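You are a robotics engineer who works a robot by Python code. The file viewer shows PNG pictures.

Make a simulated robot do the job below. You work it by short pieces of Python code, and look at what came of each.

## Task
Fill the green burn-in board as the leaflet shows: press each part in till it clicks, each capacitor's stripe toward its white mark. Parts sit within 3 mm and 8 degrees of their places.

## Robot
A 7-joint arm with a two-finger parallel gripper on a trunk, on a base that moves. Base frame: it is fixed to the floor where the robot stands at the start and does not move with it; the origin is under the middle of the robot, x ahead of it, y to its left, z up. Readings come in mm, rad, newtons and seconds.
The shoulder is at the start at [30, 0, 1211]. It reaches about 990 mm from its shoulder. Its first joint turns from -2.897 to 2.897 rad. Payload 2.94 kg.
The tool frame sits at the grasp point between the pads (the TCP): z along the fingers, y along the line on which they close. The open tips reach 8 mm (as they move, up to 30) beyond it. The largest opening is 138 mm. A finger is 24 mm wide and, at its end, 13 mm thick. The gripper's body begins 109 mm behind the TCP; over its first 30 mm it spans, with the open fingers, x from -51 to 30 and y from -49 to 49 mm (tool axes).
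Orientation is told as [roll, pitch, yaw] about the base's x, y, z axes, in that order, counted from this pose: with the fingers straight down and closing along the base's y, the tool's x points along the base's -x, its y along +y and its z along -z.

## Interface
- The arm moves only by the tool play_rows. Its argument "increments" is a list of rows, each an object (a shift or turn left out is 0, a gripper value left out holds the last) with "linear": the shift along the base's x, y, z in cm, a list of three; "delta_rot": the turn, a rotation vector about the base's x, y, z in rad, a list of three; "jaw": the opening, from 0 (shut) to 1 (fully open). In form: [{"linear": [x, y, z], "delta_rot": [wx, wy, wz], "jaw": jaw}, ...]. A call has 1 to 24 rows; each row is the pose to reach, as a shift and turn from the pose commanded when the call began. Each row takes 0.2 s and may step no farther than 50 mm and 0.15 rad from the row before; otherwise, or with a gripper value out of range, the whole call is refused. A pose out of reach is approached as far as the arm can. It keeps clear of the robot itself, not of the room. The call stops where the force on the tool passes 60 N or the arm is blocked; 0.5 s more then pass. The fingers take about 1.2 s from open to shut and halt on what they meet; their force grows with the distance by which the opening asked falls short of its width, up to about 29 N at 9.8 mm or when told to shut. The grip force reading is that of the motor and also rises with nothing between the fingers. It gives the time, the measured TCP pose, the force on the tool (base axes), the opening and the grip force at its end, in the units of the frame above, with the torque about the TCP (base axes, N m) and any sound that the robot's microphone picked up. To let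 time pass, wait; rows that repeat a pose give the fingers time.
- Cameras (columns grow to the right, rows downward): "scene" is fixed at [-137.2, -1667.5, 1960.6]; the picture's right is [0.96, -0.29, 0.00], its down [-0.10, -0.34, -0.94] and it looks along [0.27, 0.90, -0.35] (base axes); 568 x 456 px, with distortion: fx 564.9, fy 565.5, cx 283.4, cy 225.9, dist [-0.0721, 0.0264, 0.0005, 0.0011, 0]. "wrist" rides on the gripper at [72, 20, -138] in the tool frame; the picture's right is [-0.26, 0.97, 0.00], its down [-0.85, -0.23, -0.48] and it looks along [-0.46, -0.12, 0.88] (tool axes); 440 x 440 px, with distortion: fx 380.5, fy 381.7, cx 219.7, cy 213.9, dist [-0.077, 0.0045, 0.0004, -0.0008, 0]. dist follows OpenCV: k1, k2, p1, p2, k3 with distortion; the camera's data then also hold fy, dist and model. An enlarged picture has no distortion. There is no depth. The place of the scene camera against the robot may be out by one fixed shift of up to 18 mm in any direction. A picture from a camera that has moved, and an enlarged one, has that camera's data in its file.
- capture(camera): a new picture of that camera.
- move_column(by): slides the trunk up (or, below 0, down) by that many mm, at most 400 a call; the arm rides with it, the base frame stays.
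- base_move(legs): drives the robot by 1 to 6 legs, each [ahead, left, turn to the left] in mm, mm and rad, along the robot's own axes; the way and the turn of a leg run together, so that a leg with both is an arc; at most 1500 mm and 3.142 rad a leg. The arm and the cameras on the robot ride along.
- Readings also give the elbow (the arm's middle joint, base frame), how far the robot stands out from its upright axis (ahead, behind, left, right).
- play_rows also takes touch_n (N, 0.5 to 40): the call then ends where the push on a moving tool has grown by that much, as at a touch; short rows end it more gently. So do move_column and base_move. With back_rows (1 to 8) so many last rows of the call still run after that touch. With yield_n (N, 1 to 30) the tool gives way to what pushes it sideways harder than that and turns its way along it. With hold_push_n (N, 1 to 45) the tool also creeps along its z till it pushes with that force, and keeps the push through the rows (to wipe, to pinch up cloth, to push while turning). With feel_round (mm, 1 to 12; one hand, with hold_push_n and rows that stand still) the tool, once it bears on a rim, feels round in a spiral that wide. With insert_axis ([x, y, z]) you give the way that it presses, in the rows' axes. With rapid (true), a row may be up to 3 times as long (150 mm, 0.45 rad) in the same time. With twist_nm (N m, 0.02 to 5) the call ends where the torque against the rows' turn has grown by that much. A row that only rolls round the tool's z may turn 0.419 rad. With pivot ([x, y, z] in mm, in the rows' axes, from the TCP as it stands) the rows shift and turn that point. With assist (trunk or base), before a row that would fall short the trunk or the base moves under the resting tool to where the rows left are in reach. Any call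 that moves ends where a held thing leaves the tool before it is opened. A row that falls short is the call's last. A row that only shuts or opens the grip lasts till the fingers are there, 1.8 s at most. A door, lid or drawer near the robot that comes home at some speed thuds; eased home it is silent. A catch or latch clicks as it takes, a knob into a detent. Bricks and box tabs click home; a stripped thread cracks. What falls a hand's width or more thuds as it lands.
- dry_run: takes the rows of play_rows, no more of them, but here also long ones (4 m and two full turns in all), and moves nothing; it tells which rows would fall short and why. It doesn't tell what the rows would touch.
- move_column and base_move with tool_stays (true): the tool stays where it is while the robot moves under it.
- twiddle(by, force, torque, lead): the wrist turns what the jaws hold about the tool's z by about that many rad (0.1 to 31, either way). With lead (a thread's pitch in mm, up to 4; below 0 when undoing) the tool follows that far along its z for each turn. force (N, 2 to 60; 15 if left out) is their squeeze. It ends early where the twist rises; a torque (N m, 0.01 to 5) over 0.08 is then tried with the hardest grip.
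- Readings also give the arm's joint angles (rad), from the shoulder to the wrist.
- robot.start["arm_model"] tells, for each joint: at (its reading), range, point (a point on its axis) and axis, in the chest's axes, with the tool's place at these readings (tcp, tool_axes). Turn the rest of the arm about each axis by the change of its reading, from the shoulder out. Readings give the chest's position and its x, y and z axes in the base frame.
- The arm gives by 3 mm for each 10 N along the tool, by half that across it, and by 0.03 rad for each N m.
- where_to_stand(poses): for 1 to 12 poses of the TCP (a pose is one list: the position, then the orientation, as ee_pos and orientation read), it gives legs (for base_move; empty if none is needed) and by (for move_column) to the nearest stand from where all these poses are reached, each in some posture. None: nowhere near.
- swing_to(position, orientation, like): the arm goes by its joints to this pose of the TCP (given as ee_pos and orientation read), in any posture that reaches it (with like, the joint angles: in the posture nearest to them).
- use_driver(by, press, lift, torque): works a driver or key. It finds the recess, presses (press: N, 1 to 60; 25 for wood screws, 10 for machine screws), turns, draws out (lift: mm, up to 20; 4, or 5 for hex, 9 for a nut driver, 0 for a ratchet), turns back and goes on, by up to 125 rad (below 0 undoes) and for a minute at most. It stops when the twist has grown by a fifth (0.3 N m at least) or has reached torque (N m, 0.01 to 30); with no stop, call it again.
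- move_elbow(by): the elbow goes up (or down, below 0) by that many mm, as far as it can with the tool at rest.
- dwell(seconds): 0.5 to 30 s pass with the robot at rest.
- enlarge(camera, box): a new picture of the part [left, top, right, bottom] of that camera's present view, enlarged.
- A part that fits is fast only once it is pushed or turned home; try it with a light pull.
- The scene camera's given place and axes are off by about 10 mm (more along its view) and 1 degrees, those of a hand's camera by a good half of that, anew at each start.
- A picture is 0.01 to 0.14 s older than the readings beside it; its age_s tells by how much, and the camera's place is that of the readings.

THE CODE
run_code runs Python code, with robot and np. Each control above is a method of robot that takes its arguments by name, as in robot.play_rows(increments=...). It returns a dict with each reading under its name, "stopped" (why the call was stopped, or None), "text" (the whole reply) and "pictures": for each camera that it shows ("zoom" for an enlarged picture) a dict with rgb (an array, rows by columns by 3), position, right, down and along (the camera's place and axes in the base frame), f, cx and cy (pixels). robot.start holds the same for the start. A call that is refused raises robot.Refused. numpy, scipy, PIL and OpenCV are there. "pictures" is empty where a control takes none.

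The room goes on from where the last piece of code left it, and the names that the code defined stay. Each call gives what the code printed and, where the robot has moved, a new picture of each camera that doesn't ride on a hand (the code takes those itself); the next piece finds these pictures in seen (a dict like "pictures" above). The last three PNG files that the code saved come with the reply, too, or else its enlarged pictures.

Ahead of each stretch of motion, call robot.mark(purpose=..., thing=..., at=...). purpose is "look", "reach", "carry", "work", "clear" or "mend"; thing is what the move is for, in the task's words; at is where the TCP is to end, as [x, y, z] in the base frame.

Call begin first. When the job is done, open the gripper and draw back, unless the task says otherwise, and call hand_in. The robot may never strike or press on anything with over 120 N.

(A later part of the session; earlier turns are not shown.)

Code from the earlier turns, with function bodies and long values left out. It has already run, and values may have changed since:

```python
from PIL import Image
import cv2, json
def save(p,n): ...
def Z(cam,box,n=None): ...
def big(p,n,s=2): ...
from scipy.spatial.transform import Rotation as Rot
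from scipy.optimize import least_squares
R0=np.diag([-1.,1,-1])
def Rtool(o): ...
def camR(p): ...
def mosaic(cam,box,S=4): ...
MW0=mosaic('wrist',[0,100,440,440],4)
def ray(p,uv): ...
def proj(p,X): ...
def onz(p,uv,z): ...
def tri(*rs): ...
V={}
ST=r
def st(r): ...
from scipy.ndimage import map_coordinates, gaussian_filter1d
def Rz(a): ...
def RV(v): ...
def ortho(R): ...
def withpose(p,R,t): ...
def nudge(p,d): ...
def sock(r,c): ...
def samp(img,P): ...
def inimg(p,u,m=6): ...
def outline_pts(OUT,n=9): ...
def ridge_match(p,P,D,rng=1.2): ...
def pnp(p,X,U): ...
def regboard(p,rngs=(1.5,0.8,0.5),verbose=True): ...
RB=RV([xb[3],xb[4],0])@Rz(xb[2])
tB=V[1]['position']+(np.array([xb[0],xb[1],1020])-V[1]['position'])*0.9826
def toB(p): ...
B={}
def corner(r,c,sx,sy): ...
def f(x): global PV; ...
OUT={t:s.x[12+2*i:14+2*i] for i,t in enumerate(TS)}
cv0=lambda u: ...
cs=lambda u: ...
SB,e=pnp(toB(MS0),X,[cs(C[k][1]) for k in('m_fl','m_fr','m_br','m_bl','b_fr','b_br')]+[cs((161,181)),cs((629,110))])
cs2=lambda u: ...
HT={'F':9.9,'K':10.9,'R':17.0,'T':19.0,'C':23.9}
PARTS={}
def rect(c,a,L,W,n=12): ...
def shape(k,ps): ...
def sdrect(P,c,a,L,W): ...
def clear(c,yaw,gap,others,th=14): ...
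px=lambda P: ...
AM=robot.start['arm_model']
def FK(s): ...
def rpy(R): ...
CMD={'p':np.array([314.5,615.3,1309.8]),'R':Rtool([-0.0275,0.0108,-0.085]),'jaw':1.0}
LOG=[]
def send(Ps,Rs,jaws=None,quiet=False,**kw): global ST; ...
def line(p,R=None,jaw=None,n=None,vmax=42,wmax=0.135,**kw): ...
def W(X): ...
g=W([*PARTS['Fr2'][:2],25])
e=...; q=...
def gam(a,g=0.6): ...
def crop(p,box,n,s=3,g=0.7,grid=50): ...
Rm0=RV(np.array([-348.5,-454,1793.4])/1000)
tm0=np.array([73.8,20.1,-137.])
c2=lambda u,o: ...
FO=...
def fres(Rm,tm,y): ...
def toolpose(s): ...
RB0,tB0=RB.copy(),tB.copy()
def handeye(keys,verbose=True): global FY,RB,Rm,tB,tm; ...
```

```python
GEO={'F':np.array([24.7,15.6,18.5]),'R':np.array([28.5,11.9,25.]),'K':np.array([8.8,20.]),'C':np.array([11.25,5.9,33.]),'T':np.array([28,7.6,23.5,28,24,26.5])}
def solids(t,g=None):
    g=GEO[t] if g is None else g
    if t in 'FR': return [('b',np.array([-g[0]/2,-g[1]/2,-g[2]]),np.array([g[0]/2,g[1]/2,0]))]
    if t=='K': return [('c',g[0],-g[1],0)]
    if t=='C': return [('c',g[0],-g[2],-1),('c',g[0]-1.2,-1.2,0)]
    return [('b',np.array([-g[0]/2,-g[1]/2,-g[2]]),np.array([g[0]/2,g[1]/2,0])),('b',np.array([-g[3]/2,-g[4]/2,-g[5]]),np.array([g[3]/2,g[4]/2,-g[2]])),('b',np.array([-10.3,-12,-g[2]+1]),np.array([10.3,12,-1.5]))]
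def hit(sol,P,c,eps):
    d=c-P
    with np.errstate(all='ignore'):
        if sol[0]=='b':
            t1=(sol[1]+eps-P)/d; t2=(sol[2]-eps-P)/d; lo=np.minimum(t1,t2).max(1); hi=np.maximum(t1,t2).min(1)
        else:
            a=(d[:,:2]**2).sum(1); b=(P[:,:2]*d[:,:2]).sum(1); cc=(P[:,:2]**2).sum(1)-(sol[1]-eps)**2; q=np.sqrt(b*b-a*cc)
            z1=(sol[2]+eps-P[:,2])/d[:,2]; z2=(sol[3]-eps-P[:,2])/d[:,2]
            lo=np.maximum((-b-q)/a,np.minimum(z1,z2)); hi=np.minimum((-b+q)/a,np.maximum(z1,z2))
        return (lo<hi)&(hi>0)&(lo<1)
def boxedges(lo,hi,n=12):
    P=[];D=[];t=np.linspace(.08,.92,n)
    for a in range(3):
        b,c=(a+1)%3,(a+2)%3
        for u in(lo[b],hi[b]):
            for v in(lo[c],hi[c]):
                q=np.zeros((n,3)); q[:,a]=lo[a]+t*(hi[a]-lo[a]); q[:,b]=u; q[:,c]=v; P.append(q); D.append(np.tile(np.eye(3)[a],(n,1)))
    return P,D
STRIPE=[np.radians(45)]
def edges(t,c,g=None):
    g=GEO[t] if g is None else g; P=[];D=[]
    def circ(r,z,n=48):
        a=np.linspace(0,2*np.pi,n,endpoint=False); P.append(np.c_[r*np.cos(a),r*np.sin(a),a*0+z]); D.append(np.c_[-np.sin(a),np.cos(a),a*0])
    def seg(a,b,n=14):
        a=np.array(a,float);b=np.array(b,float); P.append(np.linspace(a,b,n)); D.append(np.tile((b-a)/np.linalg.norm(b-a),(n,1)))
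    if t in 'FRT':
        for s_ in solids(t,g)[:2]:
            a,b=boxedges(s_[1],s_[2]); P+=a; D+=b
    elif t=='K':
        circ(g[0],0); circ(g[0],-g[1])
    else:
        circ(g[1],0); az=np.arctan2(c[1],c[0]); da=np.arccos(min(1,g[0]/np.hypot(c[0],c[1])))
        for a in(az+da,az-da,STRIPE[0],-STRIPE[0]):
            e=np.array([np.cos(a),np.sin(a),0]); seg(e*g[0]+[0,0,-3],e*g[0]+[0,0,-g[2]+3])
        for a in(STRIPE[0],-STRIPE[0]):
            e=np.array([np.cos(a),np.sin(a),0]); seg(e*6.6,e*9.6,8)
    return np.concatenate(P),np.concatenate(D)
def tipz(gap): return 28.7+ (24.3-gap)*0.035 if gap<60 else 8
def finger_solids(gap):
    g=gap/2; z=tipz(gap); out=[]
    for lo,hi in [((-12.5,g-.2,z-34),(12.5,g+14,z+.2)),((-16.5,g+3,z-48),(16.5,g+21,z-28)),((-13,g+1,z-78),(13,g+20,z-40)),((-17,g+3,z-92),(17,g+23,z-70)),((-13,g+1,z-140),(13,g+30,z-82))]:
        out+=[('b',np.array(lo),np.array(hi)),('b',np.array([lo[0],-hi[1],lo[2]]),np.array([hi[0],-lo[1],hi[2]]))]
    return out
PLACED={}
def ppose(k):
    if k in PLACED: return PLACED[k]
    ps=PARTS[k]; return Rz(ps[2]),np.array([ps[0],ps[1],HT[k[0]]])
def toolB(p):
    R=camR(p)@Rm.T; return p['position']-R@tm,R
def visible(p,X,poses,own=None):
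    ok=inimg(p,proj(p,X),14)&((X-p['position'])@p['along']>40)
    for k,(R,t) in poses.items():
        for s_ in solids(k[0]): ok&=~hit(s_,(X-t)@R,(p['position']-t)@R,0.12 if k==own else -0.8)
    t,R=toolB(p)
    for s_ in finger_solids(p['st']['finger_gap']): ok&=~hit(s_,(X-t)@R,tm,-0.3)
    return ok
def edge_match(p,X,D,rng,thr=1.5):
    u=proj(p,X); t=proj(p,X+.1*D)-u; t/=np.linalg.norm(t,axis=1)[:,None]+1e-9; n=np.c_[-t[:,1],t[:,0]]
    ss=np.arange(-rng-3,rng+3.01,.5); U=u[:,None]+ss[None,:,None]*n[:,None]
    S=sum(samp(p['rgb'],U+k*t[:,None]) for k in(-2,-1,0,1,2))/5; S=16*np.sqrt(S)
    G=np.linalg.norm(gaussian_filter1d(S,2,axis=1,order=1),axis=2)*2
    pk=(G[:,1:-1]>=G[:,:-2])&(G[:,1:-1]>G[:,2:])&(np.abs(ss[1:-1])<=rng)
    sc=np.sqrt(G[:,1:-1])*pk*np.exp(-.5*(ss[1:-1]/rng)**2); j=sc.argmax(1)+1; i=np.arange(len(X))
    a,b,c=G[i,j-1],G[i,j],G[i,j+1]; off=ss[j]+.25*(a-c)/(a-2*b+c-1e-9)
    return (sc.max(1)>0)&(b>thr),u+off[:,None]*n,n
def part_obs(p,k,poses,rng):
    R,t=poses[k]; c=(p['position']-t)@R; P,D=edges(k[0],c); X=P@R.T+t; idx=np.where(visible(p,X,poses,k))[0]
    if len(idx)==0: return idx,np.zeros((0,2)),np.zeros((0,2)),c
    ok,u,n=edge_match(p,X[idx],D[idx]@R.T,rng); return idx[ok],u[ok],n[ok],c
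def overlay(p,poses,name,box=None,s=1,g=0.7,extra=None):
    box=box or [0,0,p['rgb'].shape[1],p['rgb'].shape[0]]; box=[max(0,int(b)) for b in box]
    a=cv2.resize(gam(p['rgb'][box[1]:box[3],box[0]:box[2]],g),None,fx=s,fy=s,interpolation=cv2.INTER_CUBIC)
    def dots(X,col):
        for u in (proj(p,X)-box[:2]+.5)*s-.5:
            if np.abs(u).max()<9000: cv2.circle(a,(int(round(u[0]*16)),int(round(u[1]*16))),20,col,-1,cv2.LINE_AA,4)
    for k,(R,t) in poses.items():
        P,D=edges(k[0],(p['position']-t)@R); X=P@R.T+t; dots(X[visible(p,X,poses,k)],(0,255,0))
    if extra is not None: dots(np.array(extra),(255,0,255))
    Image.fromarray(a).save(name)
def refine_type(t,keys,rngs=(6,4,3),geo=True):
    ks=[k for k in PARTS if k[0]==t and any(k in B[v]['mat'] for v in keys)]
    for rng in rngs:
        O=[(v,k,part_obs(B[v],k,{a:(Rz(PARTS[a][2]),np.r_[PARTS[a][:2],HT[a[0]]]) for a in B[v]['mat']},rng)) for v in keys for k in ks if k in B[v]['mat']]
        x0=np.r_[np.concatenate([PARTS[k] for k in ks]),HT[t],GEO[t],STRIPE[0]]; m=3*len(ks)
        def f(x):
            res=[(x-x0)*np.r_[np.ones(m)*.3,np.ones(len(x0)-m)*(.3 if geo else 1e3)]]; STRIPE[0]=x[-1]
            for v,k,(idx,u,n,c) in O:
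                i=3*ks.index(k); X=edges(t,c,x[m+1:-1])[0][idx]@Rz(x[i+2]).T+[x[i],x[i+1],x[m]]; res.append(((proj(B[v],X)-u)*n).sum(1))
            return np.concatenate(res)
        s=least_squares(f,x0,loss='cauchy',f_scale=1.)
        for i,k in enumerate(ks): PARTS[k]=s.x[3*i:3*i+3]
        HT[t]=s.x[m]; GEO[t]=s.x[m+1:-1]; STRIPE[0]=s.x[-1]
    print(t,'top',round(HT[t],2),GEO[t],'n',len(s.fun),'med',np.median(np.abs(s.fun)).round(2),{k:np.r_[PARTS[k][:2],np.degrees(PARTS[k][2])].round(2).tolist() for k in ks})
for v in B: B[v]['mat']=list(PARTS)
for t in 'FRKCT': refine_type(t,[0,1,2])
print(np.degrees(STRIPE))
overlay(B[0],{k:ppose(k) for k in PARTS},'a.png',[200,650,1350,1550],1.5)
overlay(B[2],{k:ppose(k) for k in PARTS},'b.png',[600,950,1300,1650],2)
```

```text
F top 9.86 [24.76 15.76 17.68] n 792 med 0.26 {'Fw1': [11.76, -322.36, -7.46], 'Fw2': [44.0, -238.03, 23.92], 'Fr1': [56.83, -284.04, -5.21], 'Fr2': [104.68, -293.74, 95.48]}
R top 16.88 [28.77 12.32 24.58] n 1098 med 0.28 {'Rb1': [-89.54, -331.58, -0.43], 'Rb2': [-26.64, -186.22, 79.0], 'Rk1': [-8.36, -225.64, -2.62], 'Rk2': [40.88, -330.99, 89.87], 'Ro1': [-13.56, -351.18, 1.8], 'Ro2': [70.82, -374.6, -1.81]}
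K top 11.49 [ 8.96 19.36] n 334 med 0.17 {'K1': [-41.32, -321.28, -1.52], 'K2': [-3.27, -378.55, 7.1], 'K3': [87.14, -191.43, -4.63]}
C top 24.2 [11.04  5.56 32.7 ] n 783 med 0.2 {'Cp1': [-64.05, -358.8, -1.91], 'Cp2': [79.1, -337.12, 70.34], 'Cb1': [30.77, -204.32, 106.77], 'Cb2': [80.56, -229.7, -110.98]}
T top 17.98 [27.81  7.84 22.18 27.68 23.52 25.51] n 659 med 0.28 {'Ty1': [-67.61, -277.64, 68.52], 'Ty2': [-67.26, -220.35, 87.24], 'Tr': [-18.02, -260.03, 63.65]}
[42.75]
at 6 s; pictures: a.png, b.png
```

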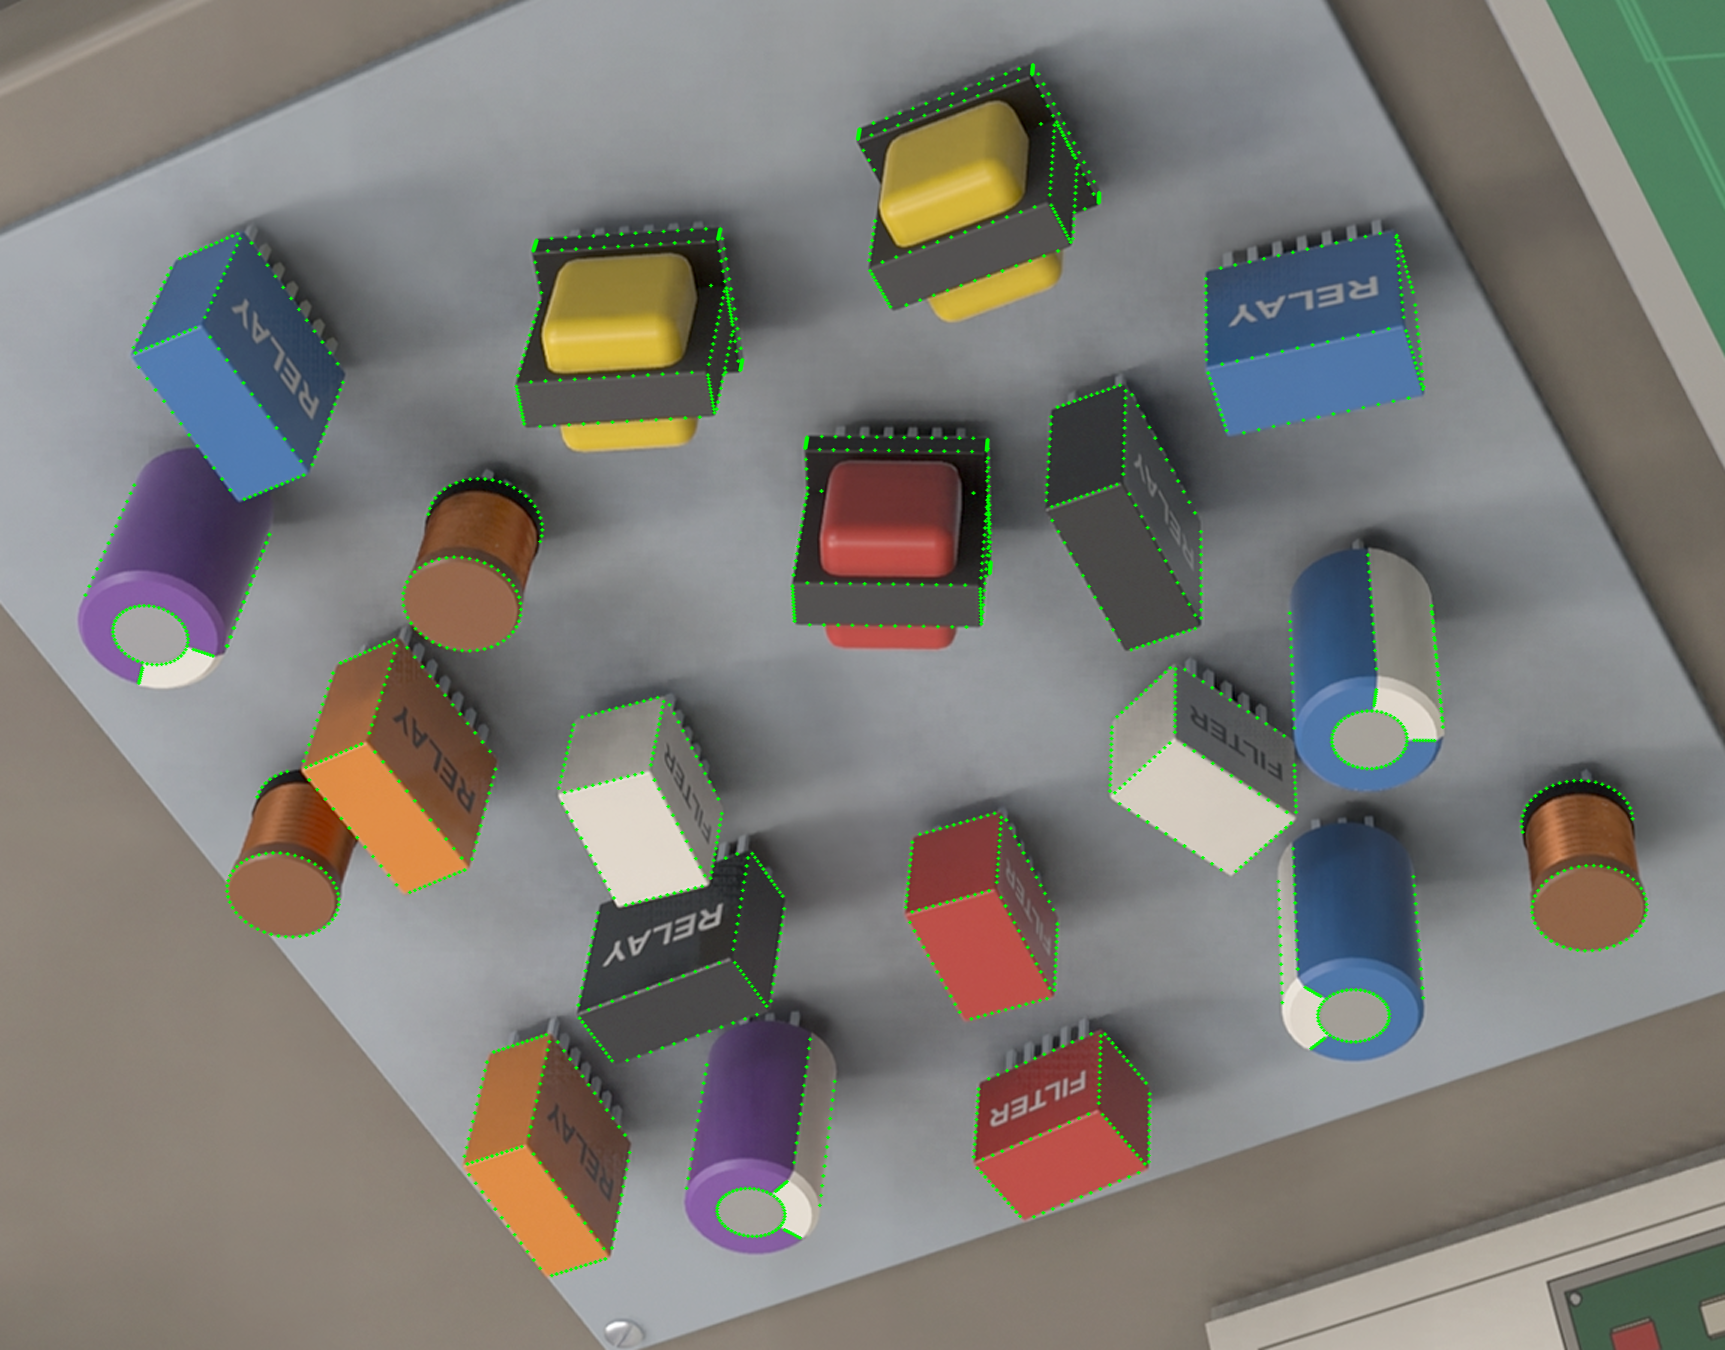

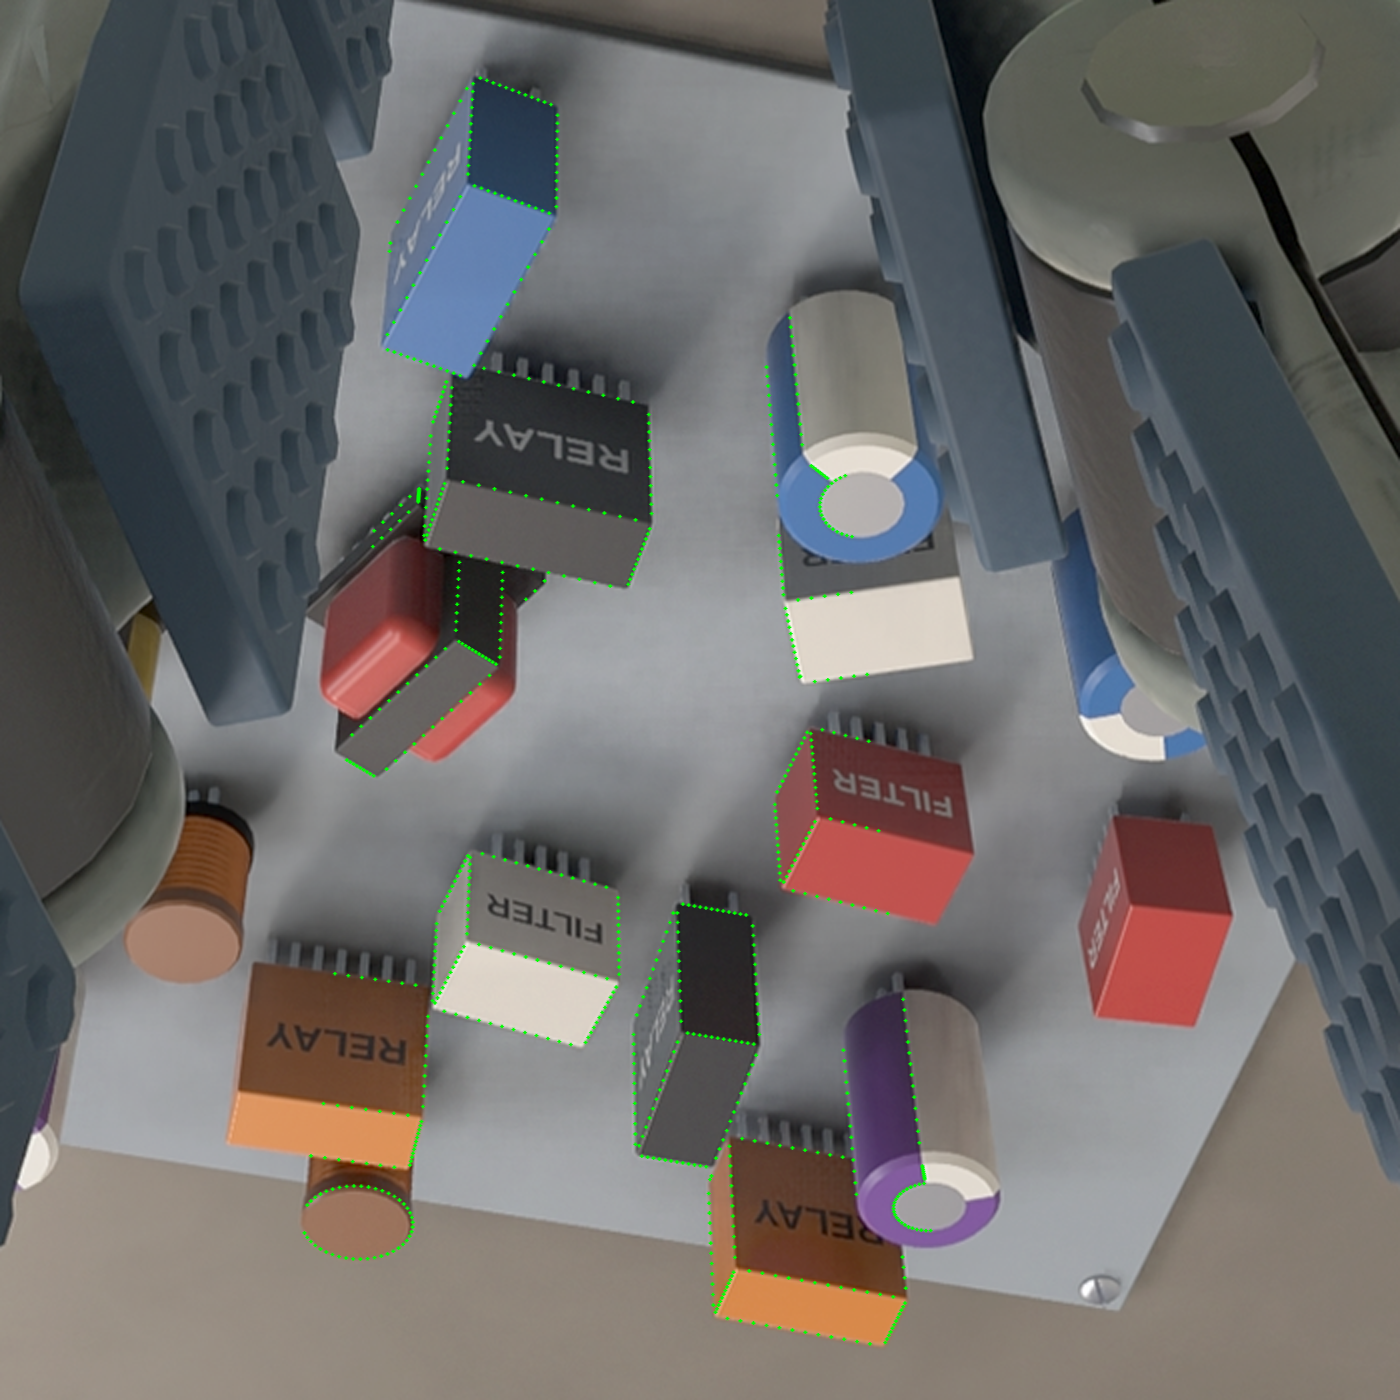

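```python
GEO['C'][2]=32.
def finger_solids(gap):
    g=gap/2; z=tipz(gap); out=[]
    L=[((-12.3,g-.2,z-3),(12.3,g+13,z+.2)),((-12.2,g+.5,z-33),(12.2,g+14,z)),((-15.5,g+4,z-46),(15.5,g+20,z-28)),((-12.5,g+1,z-73),(12.5,g+20,z-40)),((-16,g+4,z-88),(16,g+22,z-70))]
    for i in range(8): L.append(((-12.5,g+3+1.8*i,z-89-5*i),(12.5,g+28+2*i,z-84-5*i)))
    for lo,hi in L:
        out+=[('b',np.array(lo),np.array(hi)),('b',np.array([lo[0],-hi[1],lo[2]]),np.array([hi[0],-lo[1],hi[2]]))]
    return out
HELD=[None]
def scene_poses(): return {k:ppose(k) for k in PARTS if k!=HELD[0]}
def register(p,rngs=(14,8,4,3),held=None):
    p0=p; t0,R0_=toolB(p0); Pb,Db,_=outline_pts(OUT,13); d=np.zeros(6)
    def cam(d):
        R=RV(d[3:])@R0_; return withpose(p0,R@Rm,t0+d[:3]+R@tm)
    for rng in rngs:
        poses=scene_poses(); ks=list(poses)
        if held is not None:
            t,R=toolB(p); poses[HELD[0]]=(R@held[0],R@held[1]+t)
        X=[];U=[];N=[];I=[]
        for k in ks:
            idx,u,n,c=part_obs(p,k,poses,rng); X.append(edges(k[0],c)[0][idx]@poses[k][0].T+poses[k][1]); U.append(u); N.append(n); I+=[k]*len(u)
        vis=visible(p,Pb,poses)
        if vis.sum()>0:
            ok,u,n=ridge_match(p,Pb[vis],Db[vis],rng*0.14); X.append(Pb[vis][ok]); U.append(u[ok]); N.append(n[ok]); I+=['board']*int(ok.sum())
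        X,U,N,I=np.concatenate(X),np.concatenate(U),np.concatenate(N),np.array(I); w=np.where(I=='board',1.,0.25 if (I=='board').sum()>80 else 0.6)
        s=least_squares(lambda d:np.r_[((proj(cam(d),X)-U)*N).sum(1)*w,d[:3]/1.5,d[3:]/.003],d,loss='cauchy',f_scale=max(rng/5,.8),x_scale=[1,1,1,.005,.005,.005]); d=s.x; p=cam(d)
    e=np.abs(s.fun[:-6]/w); print('reg d',d[:3],d[3:]*1e3,{str(k):(int((I==k).sum()),round(float(np.median(e[I==k])),1)) for k in sorted(set(I))})
    return p
def snap(box=(70,0,375,400),S=4):
    p=mosaic('wrist',list(box),S); p['st']=ST; p['cmd']=dict(CMD); p['mat']=[k for k in PARTS if k!=HELD[0] and k not in PLACED]
    t,R=toolpose(ST); return toB(withpose(p,R@Rm,t+R@tm))
OFF={'p':np.array([1.,1.2,-.7]),'r':np.array([0.001,-0.001,0.005])}
def setoff(p):
    t,R=toolB(p); OFF['p']=CMD['p']-W(t); OFF['r']=Rot.from_matrix(CMD['R']@(RB@R).T).as_rotvec()
    print('tool in B',t,'rpy deg',np.degrees(rpy(R)),'off',OFF['p'],OFF['r']*1e3)
def look(held=None,**kw):
    global cur
    p=register(snap(**kw),held=held); B[max(B)+1]=p; cur=p; setoff(p); return p
def cmdpose(X,R): return W(X)+OFF['p'],RV(OFF['r'])@RB@R
def Ry(a): return Rz(a)@R0
def go(X,R,**kw):
    p,R=cmdpose(X,R); return line(p,R,**kw)
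ps=PARTS['Fr2']
r=go([ps[0],ps[1],64],Ry(ps[2]-np.pi))
look(); overlay(cur,scene_poses(),'a.png')
```

```text
t 8.2 cmd [ 636.2   191.14 1092.71] [    1.12     1.77 -1352.33] ee [638.4, 190.7, 1093.0] [0.0, 0.006, -1.351] fk [ 637.61  190.89 1092.27] [   -0.7      6.6  -1349.95] F [-0.1, 0.5, -0.5] T [-0.01, -0.02, 0.02] gap 24.3 0.0 chest [25.4, 289.2, 1211.3] stop None
   >> ["joints allow a turn about the tool's z of: [2.269, -4.538]"]
reg d [-0.37 -0.71 -1.1 ] [-5.73  3.78  0.56] {'Cb2': (6, 1.3), 'Cp2': (14, 2.4), 'Fr1': (108, 0.8), 'Fr2': (80, 1.1), 'Fw1': (60, 0.2), 'Fw2': (76, 0.3), 'K2': (16, 0.4), 'Rk2': (60, 0.2), 'Ro1': (23, 0.6), 'Ro2': (55, 0.8)}
tool in B [ 107.05 -293.87   61.98] rpy deg [ -0.27   0.01 -84.08] off [-1.37  1.05  1.32] [ 1.95 -5.68 -2.63]
at 8 s; pictures: scene, a.png
```

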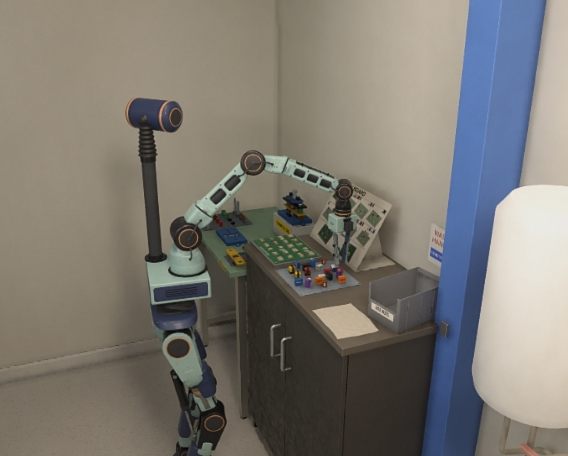

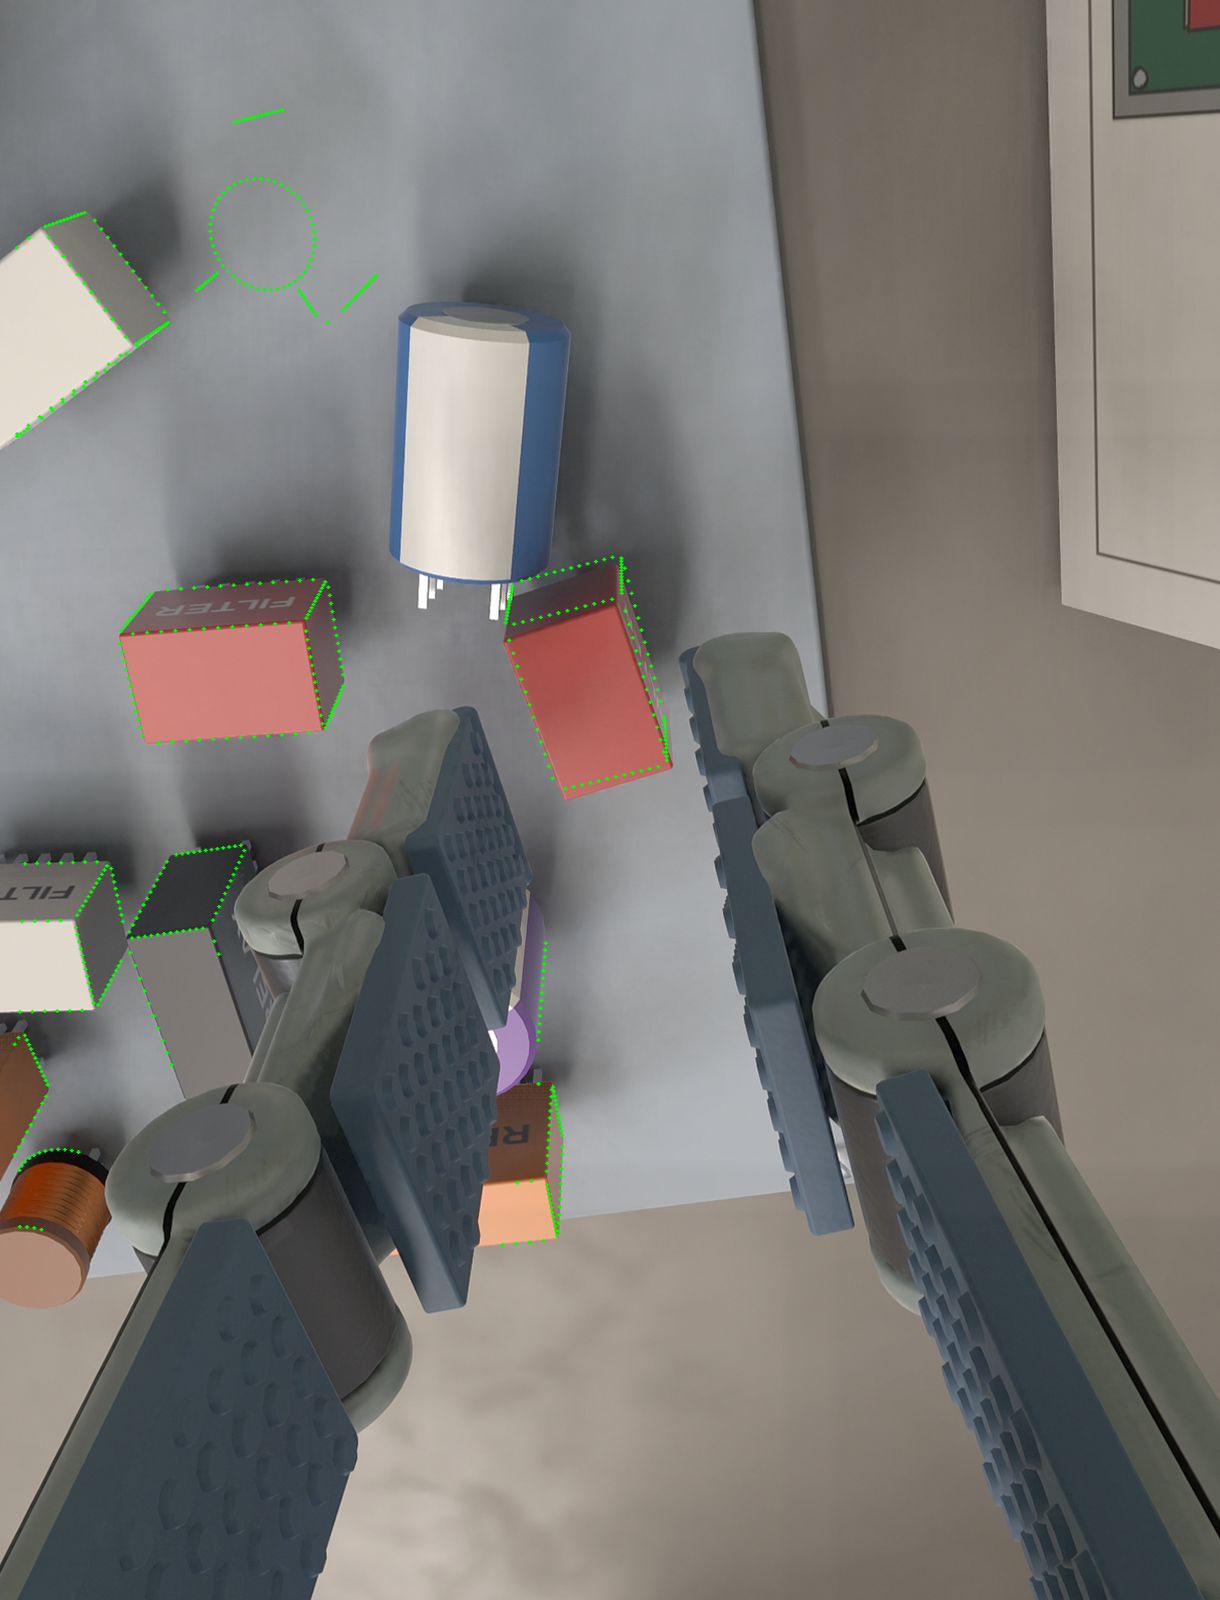

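```python
print(r['text'])
print(onz(cur,(480,445),-4),onz(cur,(485,316),-4))
def sview(box,S=6):
    p=mosaic('scene',list(box),S); p=withpose(p,camR(SB),SB['position']); return p
p=sview([270,235,365,311]); big(p,'a.png',3)
full=mosaic('wrist',[0,0,440,440],4); full=withpose(full,camR(cur),cur['position']); full.update(st=cur['st'],mat=cur['mat'],cmd=cur['cmd'])
overlay(full,scene_poses(),'b.png')
```

```text
t: 8.2
ee_pos: [638.4, 190.7, 1093.0]
orientation: [0.0, 0.006, -1.351]
ft_force: [-0.1, 0.5, -0.5]
torque: [-0.01, -0.02, 0.02]
finger_gap: 24.3
grasp_force: 0.0
joint angles: [-0.058, 0.716, -0.375, 1.278, 0.267, 1.199, 1.016]
elbow: [314.7, 293.0, 1461.6]
joints allow a turn about the tool's z of: [2.269, -4.538]
trunk travel left (down, up): [-431.0, 22.0]
robot x, y, heading: [26.9, 287.8, -0.007]
stands out: [666.0, 283.0, 297.0, 283.0]
chest position: [25.4, 289.2, 1211.3]
chest axes: [[1.0, -0.0033, 0.0], [0.0033, 1.0, 0.0001], [0.0, -0.0001, 1.0]]
[  95.5  -261.73   -4.  ] [  99.43 -245.85   -4.  ]
at 8 s; pictures: a.png, b.png
```

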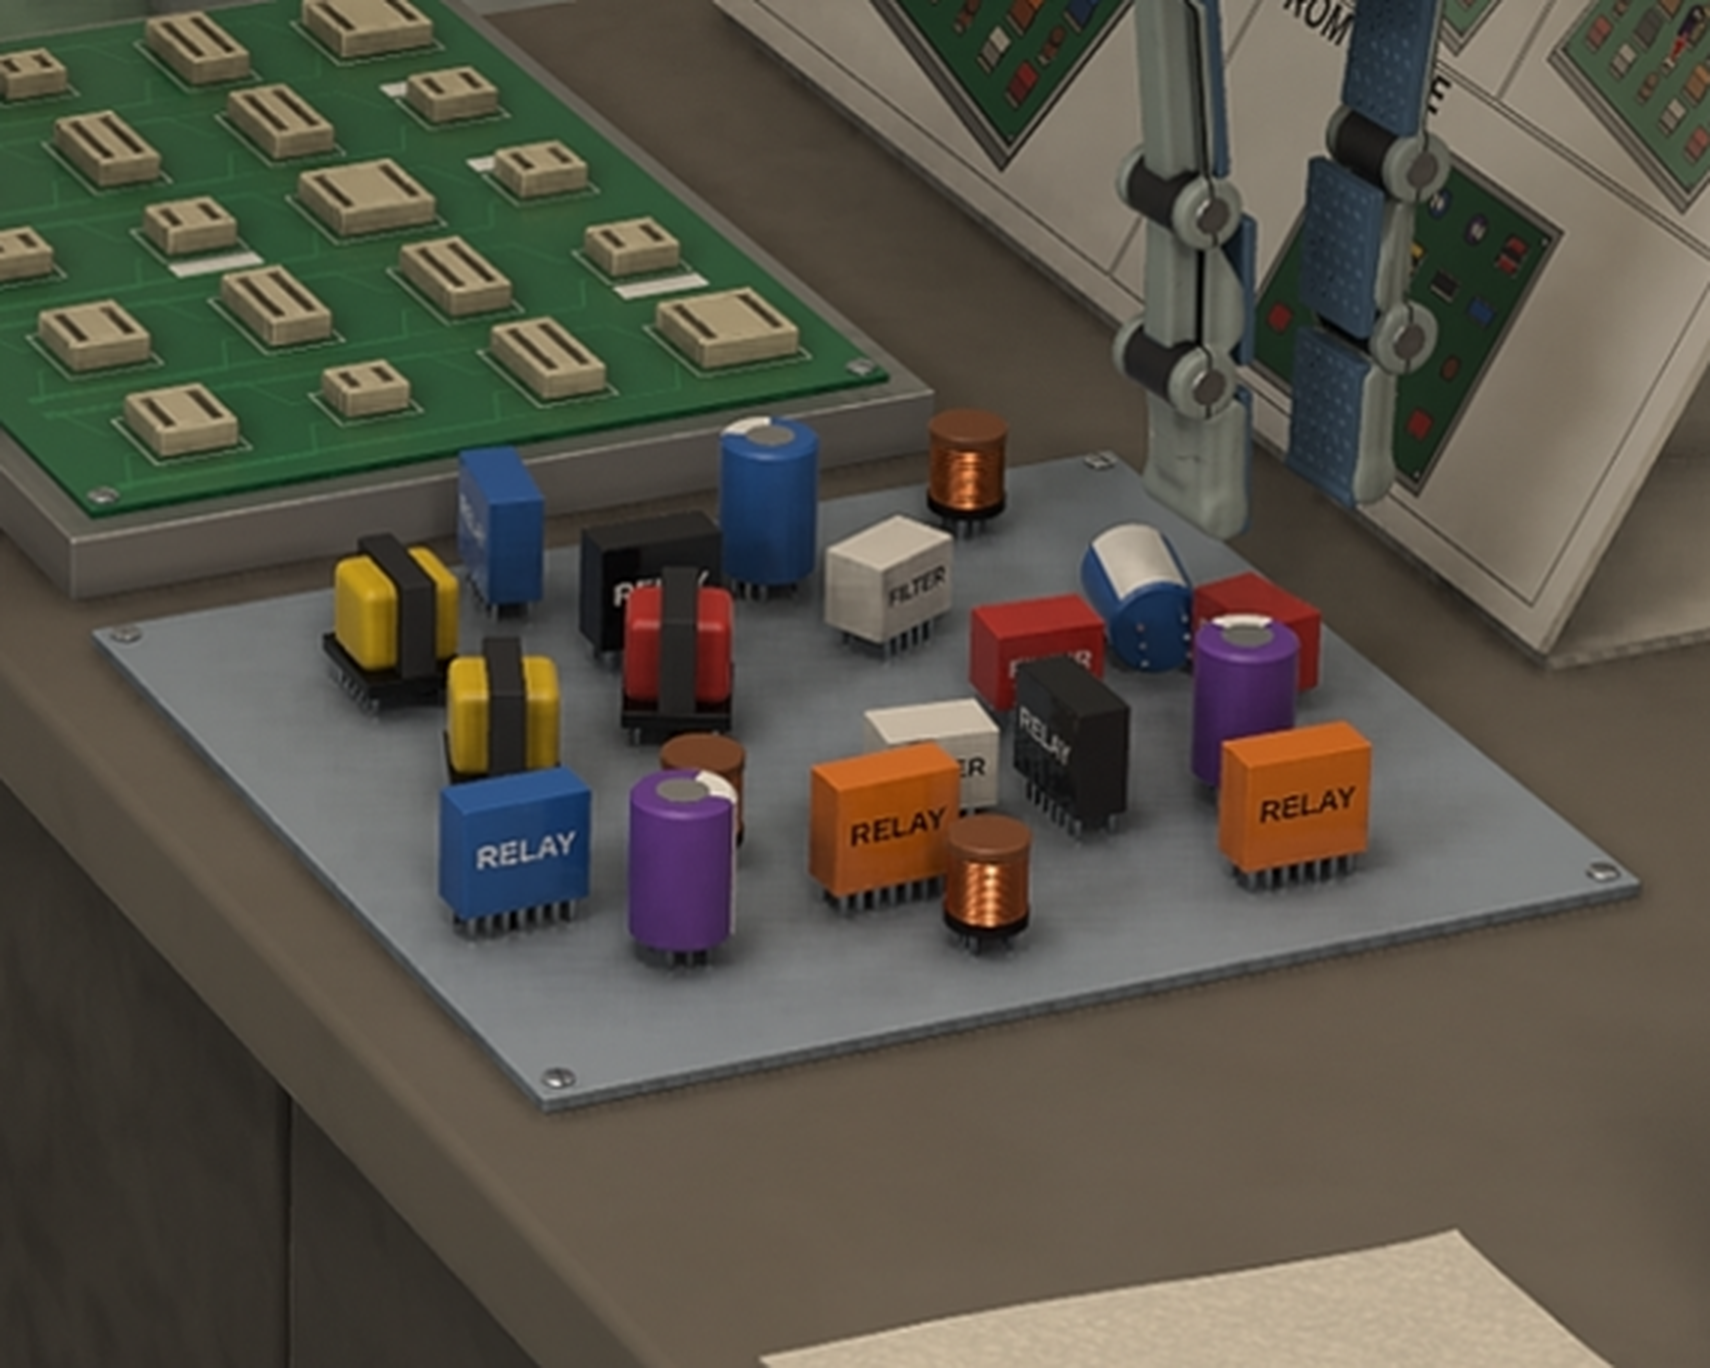

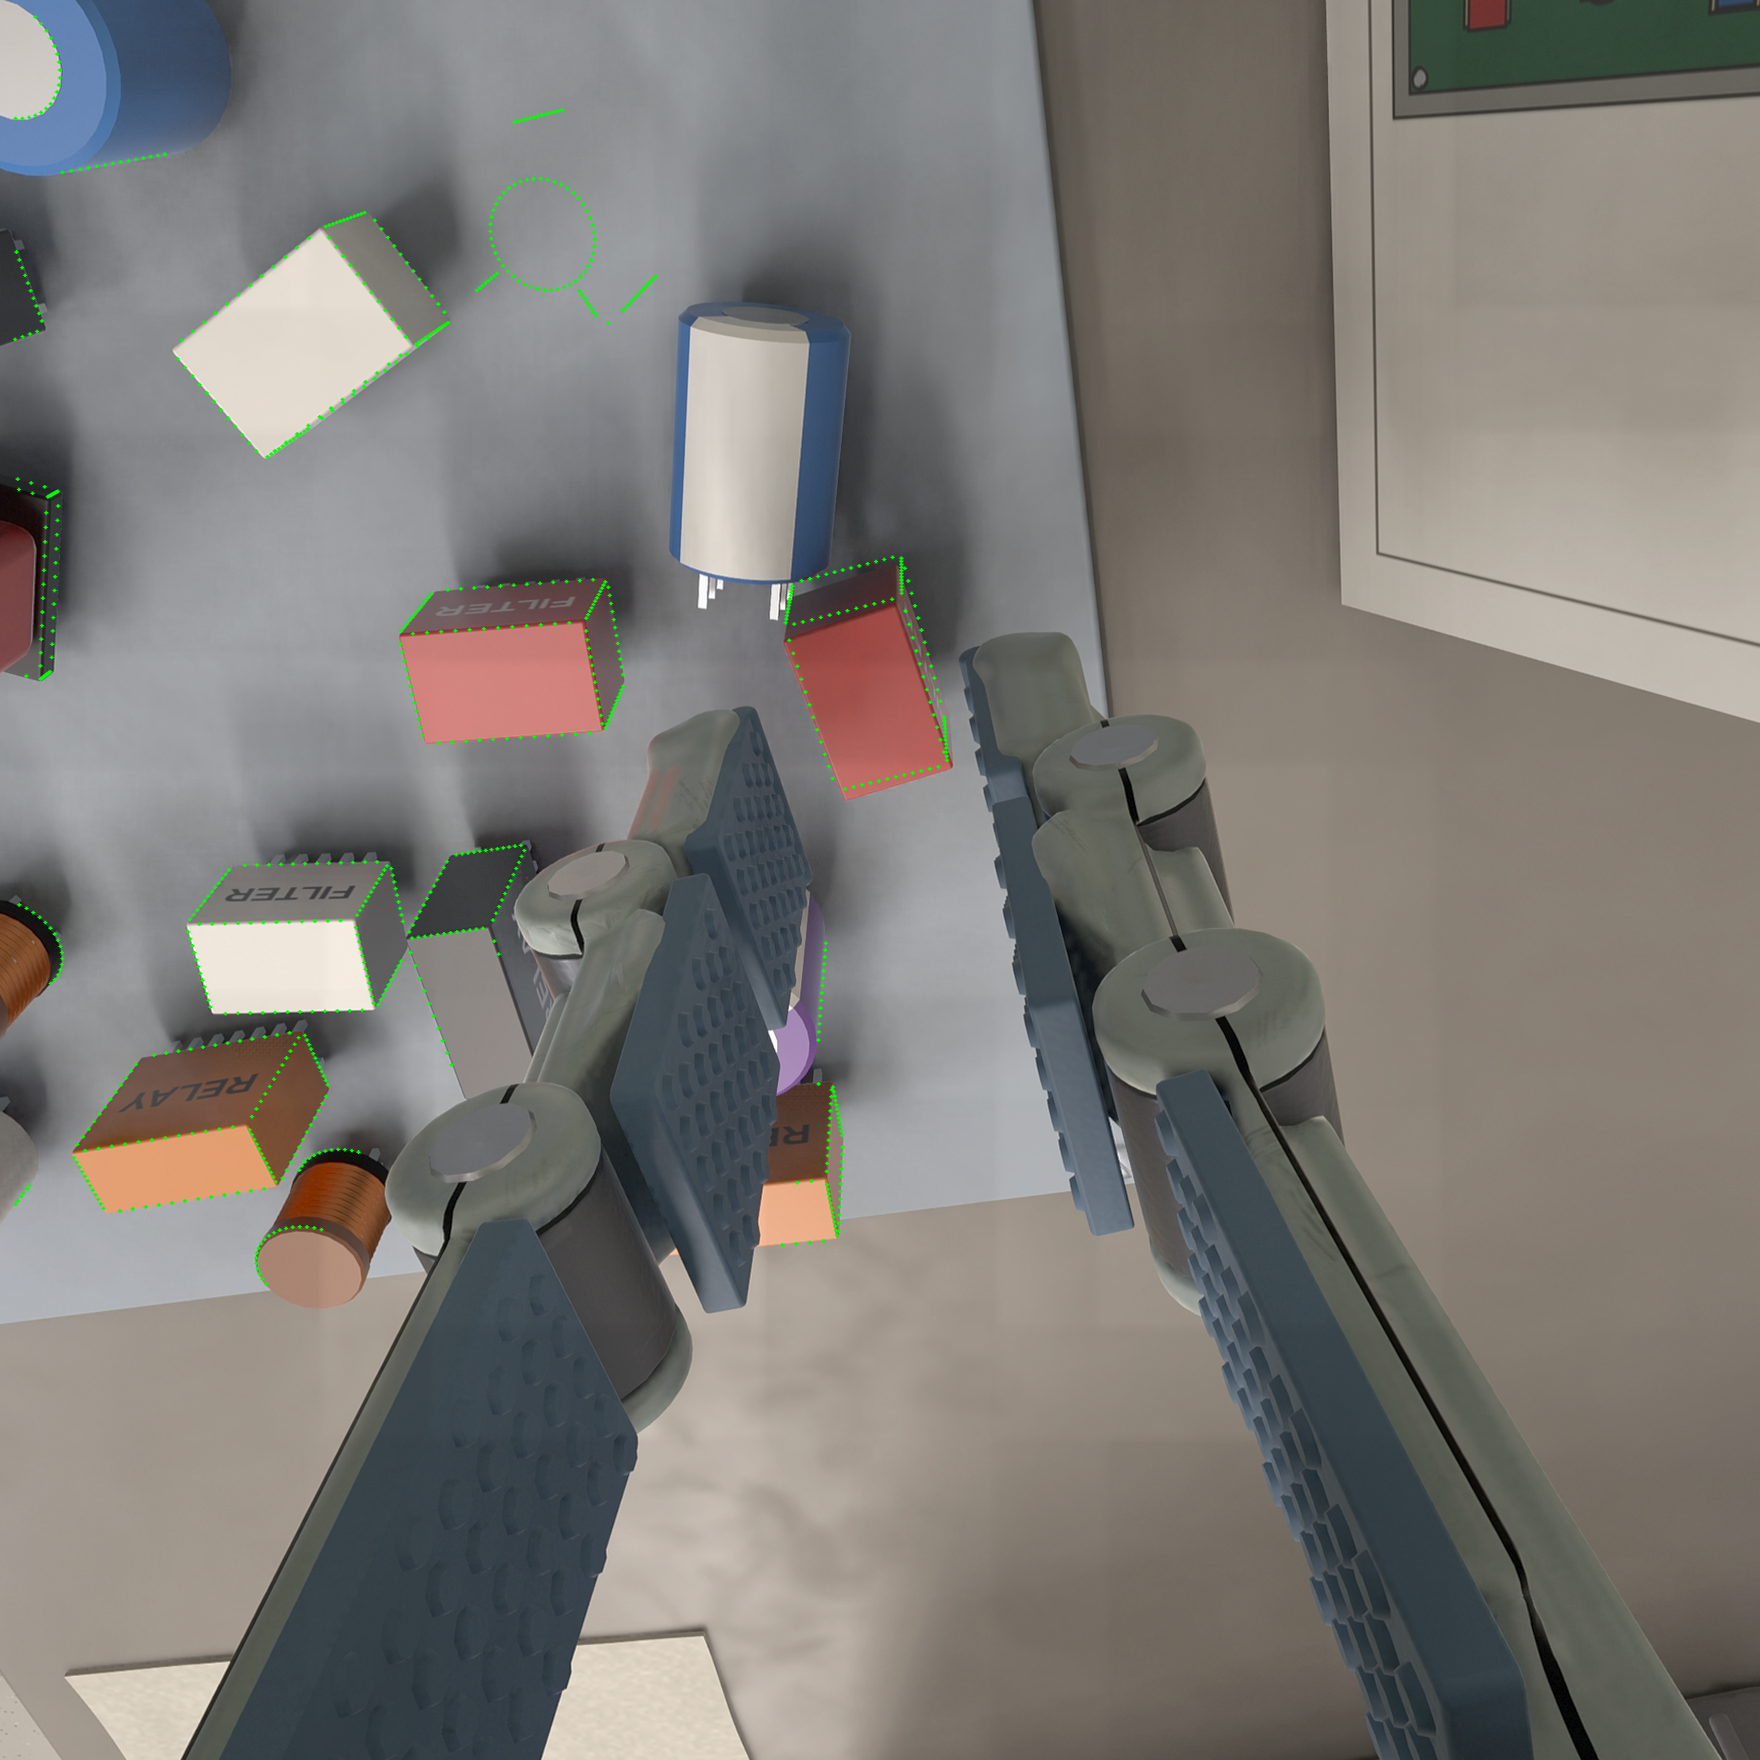

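```python
def fit_part(p,k,R,t,sig=(3,3,3,.1,.1,.1),rngs=(20,10,5,3),verbose=True,poses=None):
    # pose change about the part's middle, in the axes of the frame p is in
    poses=dict(scene_poses() if poses is None else poses); R_,t_=R,t; m=np.array([0,0,-10.]); d=np.zeros(6)
    def ps(d):
        R=RV(d[3:])@R_; return R,t_+R_@m+d[:3]-R@m
    for rng in rngs:
        poses[k]=ps(d); idx,u,n,c=part_obs(p,k,poses,rng); P=edges(k[0],c)[0][idx]
        def f(d):
            R,t=ps(d); return ((proj(p,P@R.T+t)-u)*n).sum(1)
        fs=max(rng/5,.8)
        def g(d):
            e=f(d); return np.r_[np.sign(e)*fs*np.sqrt(np.log1p((e/fs)**2)),d/np.array(sig)]
        s=least_squares(g,d,x_scale=[1,1,1,.05,.05,.05]); d=s.x
    if verbose: print('fit',k,'d',d[:3],np.degrees(d[3:]),'n',len(u),'med',np.median(np.abs(f(d))).round(2),'p90',np.percentile(np.abs(f(d)),90).round(2))
    return ps(d)
def refit_mat(p,k,rngs=(20,10,5,3)):
    R,t=fit_part(p,k,*ppose(k),sig=(3,3,.001,1e-5,1e-5,.1 if k[0]!='K' else 1e-5),rngs=rngs); PARTS[k]=np.r_[t[:2],PARTS[k][2]+Rot.from_matrix(R@Rz(-PARTS[k][2])).as_rotvec()[2]]
az=np.arctan2(15.88,3.93); zc=np.array([np.cos(az),np.sin(az),0]); xc=np.array([0,0,1.]); Rc=np.c_[xc,np.cross(zc,xc),zc]
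PLACED['Cb2']=(Rc,np.array([99.43,-245.85,-3.8]))
refit_mat(full,'Fr2'); full=register(full,rngs=(6,4,3)); B[3]=cur=full; refit_mat(full,'Fr2'); setoff(cur)
PLACED['Cb2']=fit_part(full,'Cb2',*PLACED['Cb2']); print(PLACED['Cb2'],PARTS['Fr2'])
for t in 'FRK':
    for v in (0,1,2): B[v]['mat']=[k for k in B[v]['mat'] if k!='Fr2']
    refine_type(t,[0,1,2,3],rngs=(4,3))
def pins(t):
    nx,px_,wy={'F':(5,3.6,5.4),'R':(7,3.8,3.8),'K':(2,4,4),'C':(3,3.5,4.7),'T':(6,3.8,8.2)}[t]
    return np.array([[(i-(nx-1)/2)*px_,s_*wy,-(HT[t]+14.8)] for s_ in(-1,1) for i in range(nx)])
R,t=PLACED['Cb2']; pp=pins('C')@R.T+t; print(pp)
ex=list(pp)
for k in ['Fw1','Ro1','Fr1','Rk2']: R,t=ppose(k); ex+=list(pins(k[0])@R.T+t)
overlay(full,scene_poses(),'a.png',[50,250,1000,1250],1.7,extra=ex)
```

```text
fit Fr2 d [ 0.06 -1.43 -0.  ] [0.   0.   3.63] n 106 med 0.5 p90 0.84
reg d [ 0.02 -0.08  0.18] [ 1.98 -0.53 -0.45] {'Cb1': (33, 0.9), 'Cb2': (84, 1.6), 'Cp1': (6, 0.9), 'Cp2': (14, 2.3), 'Fr1': (108, 0.8), 'Fr2': (106, 0.5), 'Fw1': (103, 0.2), 'Fw2': (108, 0.6), 'K1': (16, 0.7), 'K2': (30, 0.2), 'Rk1': (15, 0.4), 'Rk2': (60, 0.3), 'Ro1': (108, 0.4), 'Ro2': (55, 0.8), 'Tr': (48, 0.6)}
fit Fr2 d [ 0.04 -0.02 -0.  ] [ 0.  0. -0.] n 106 med 0.5 p90 0.84
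tool in B [ 107.07 -293.95   62.16] rpy deg [ -0.23   0.12 -84.11] off [-1.39  1.13  1.14] [-0.08 -5.38 -2.18]
fit Cb2 d [-0.38 -0.67 -0.71] [-10.22  -7.05  -0.59] n 117 med 0.6 p90 2.6
(array([[-0.12,  0.96,  0.26],
       [ 0.18, -0.24,  0.96],
       [ 0.98,  0.16, -0.14]]), array([  99.24, -246.67,   -5.93])) [ 104.79 -295.19    1.73]
F top 9.9 [24.69 15.78 17.86] n 1085 med 0.32 {'Fw1': [11.76, -322.35, -7.38], 'Fw2': [44.04, -238.03, 24.39], 'Fr1': [56.83, -284.06, -4.87], 'Fr2': [104.78, -295.19, 99.15]}
R top 16.9 [28.74 12.31 24.64] n 1361 med 0.3 {'Rb1': [-89.55, -331.58, -0.4], 'Rb2': [-26.64, -186.21, 79.01], 'Rk1': [-8.36, -225.65, -2.65], 'Rk2': [40.88, -330.99, 89.71], 'Ro1': [-13.61, -351.15, 2.04], 'Ro2': [70.85, -374.6, -1.68]}
K top 11.58 [ 8.95 19.36] n 385 med 0.17 {'K1': [-41.38, -321.2, 3.86], 'K2': [-3.33, -378.44, -3.69], 'K3': [87.07, -191.38, -2.41]}
[[  85.06 -283.45   -4.59]
 [  84.64 -282.82   -1.17]
 [  84.22 -282.2     2.25]
 [  94.07 -285.66   -3.06]
 [  93.65 -285.04    0.35]
 [  93.22 -284.42    3.77]]
at 8 s; pictures: a.png
```

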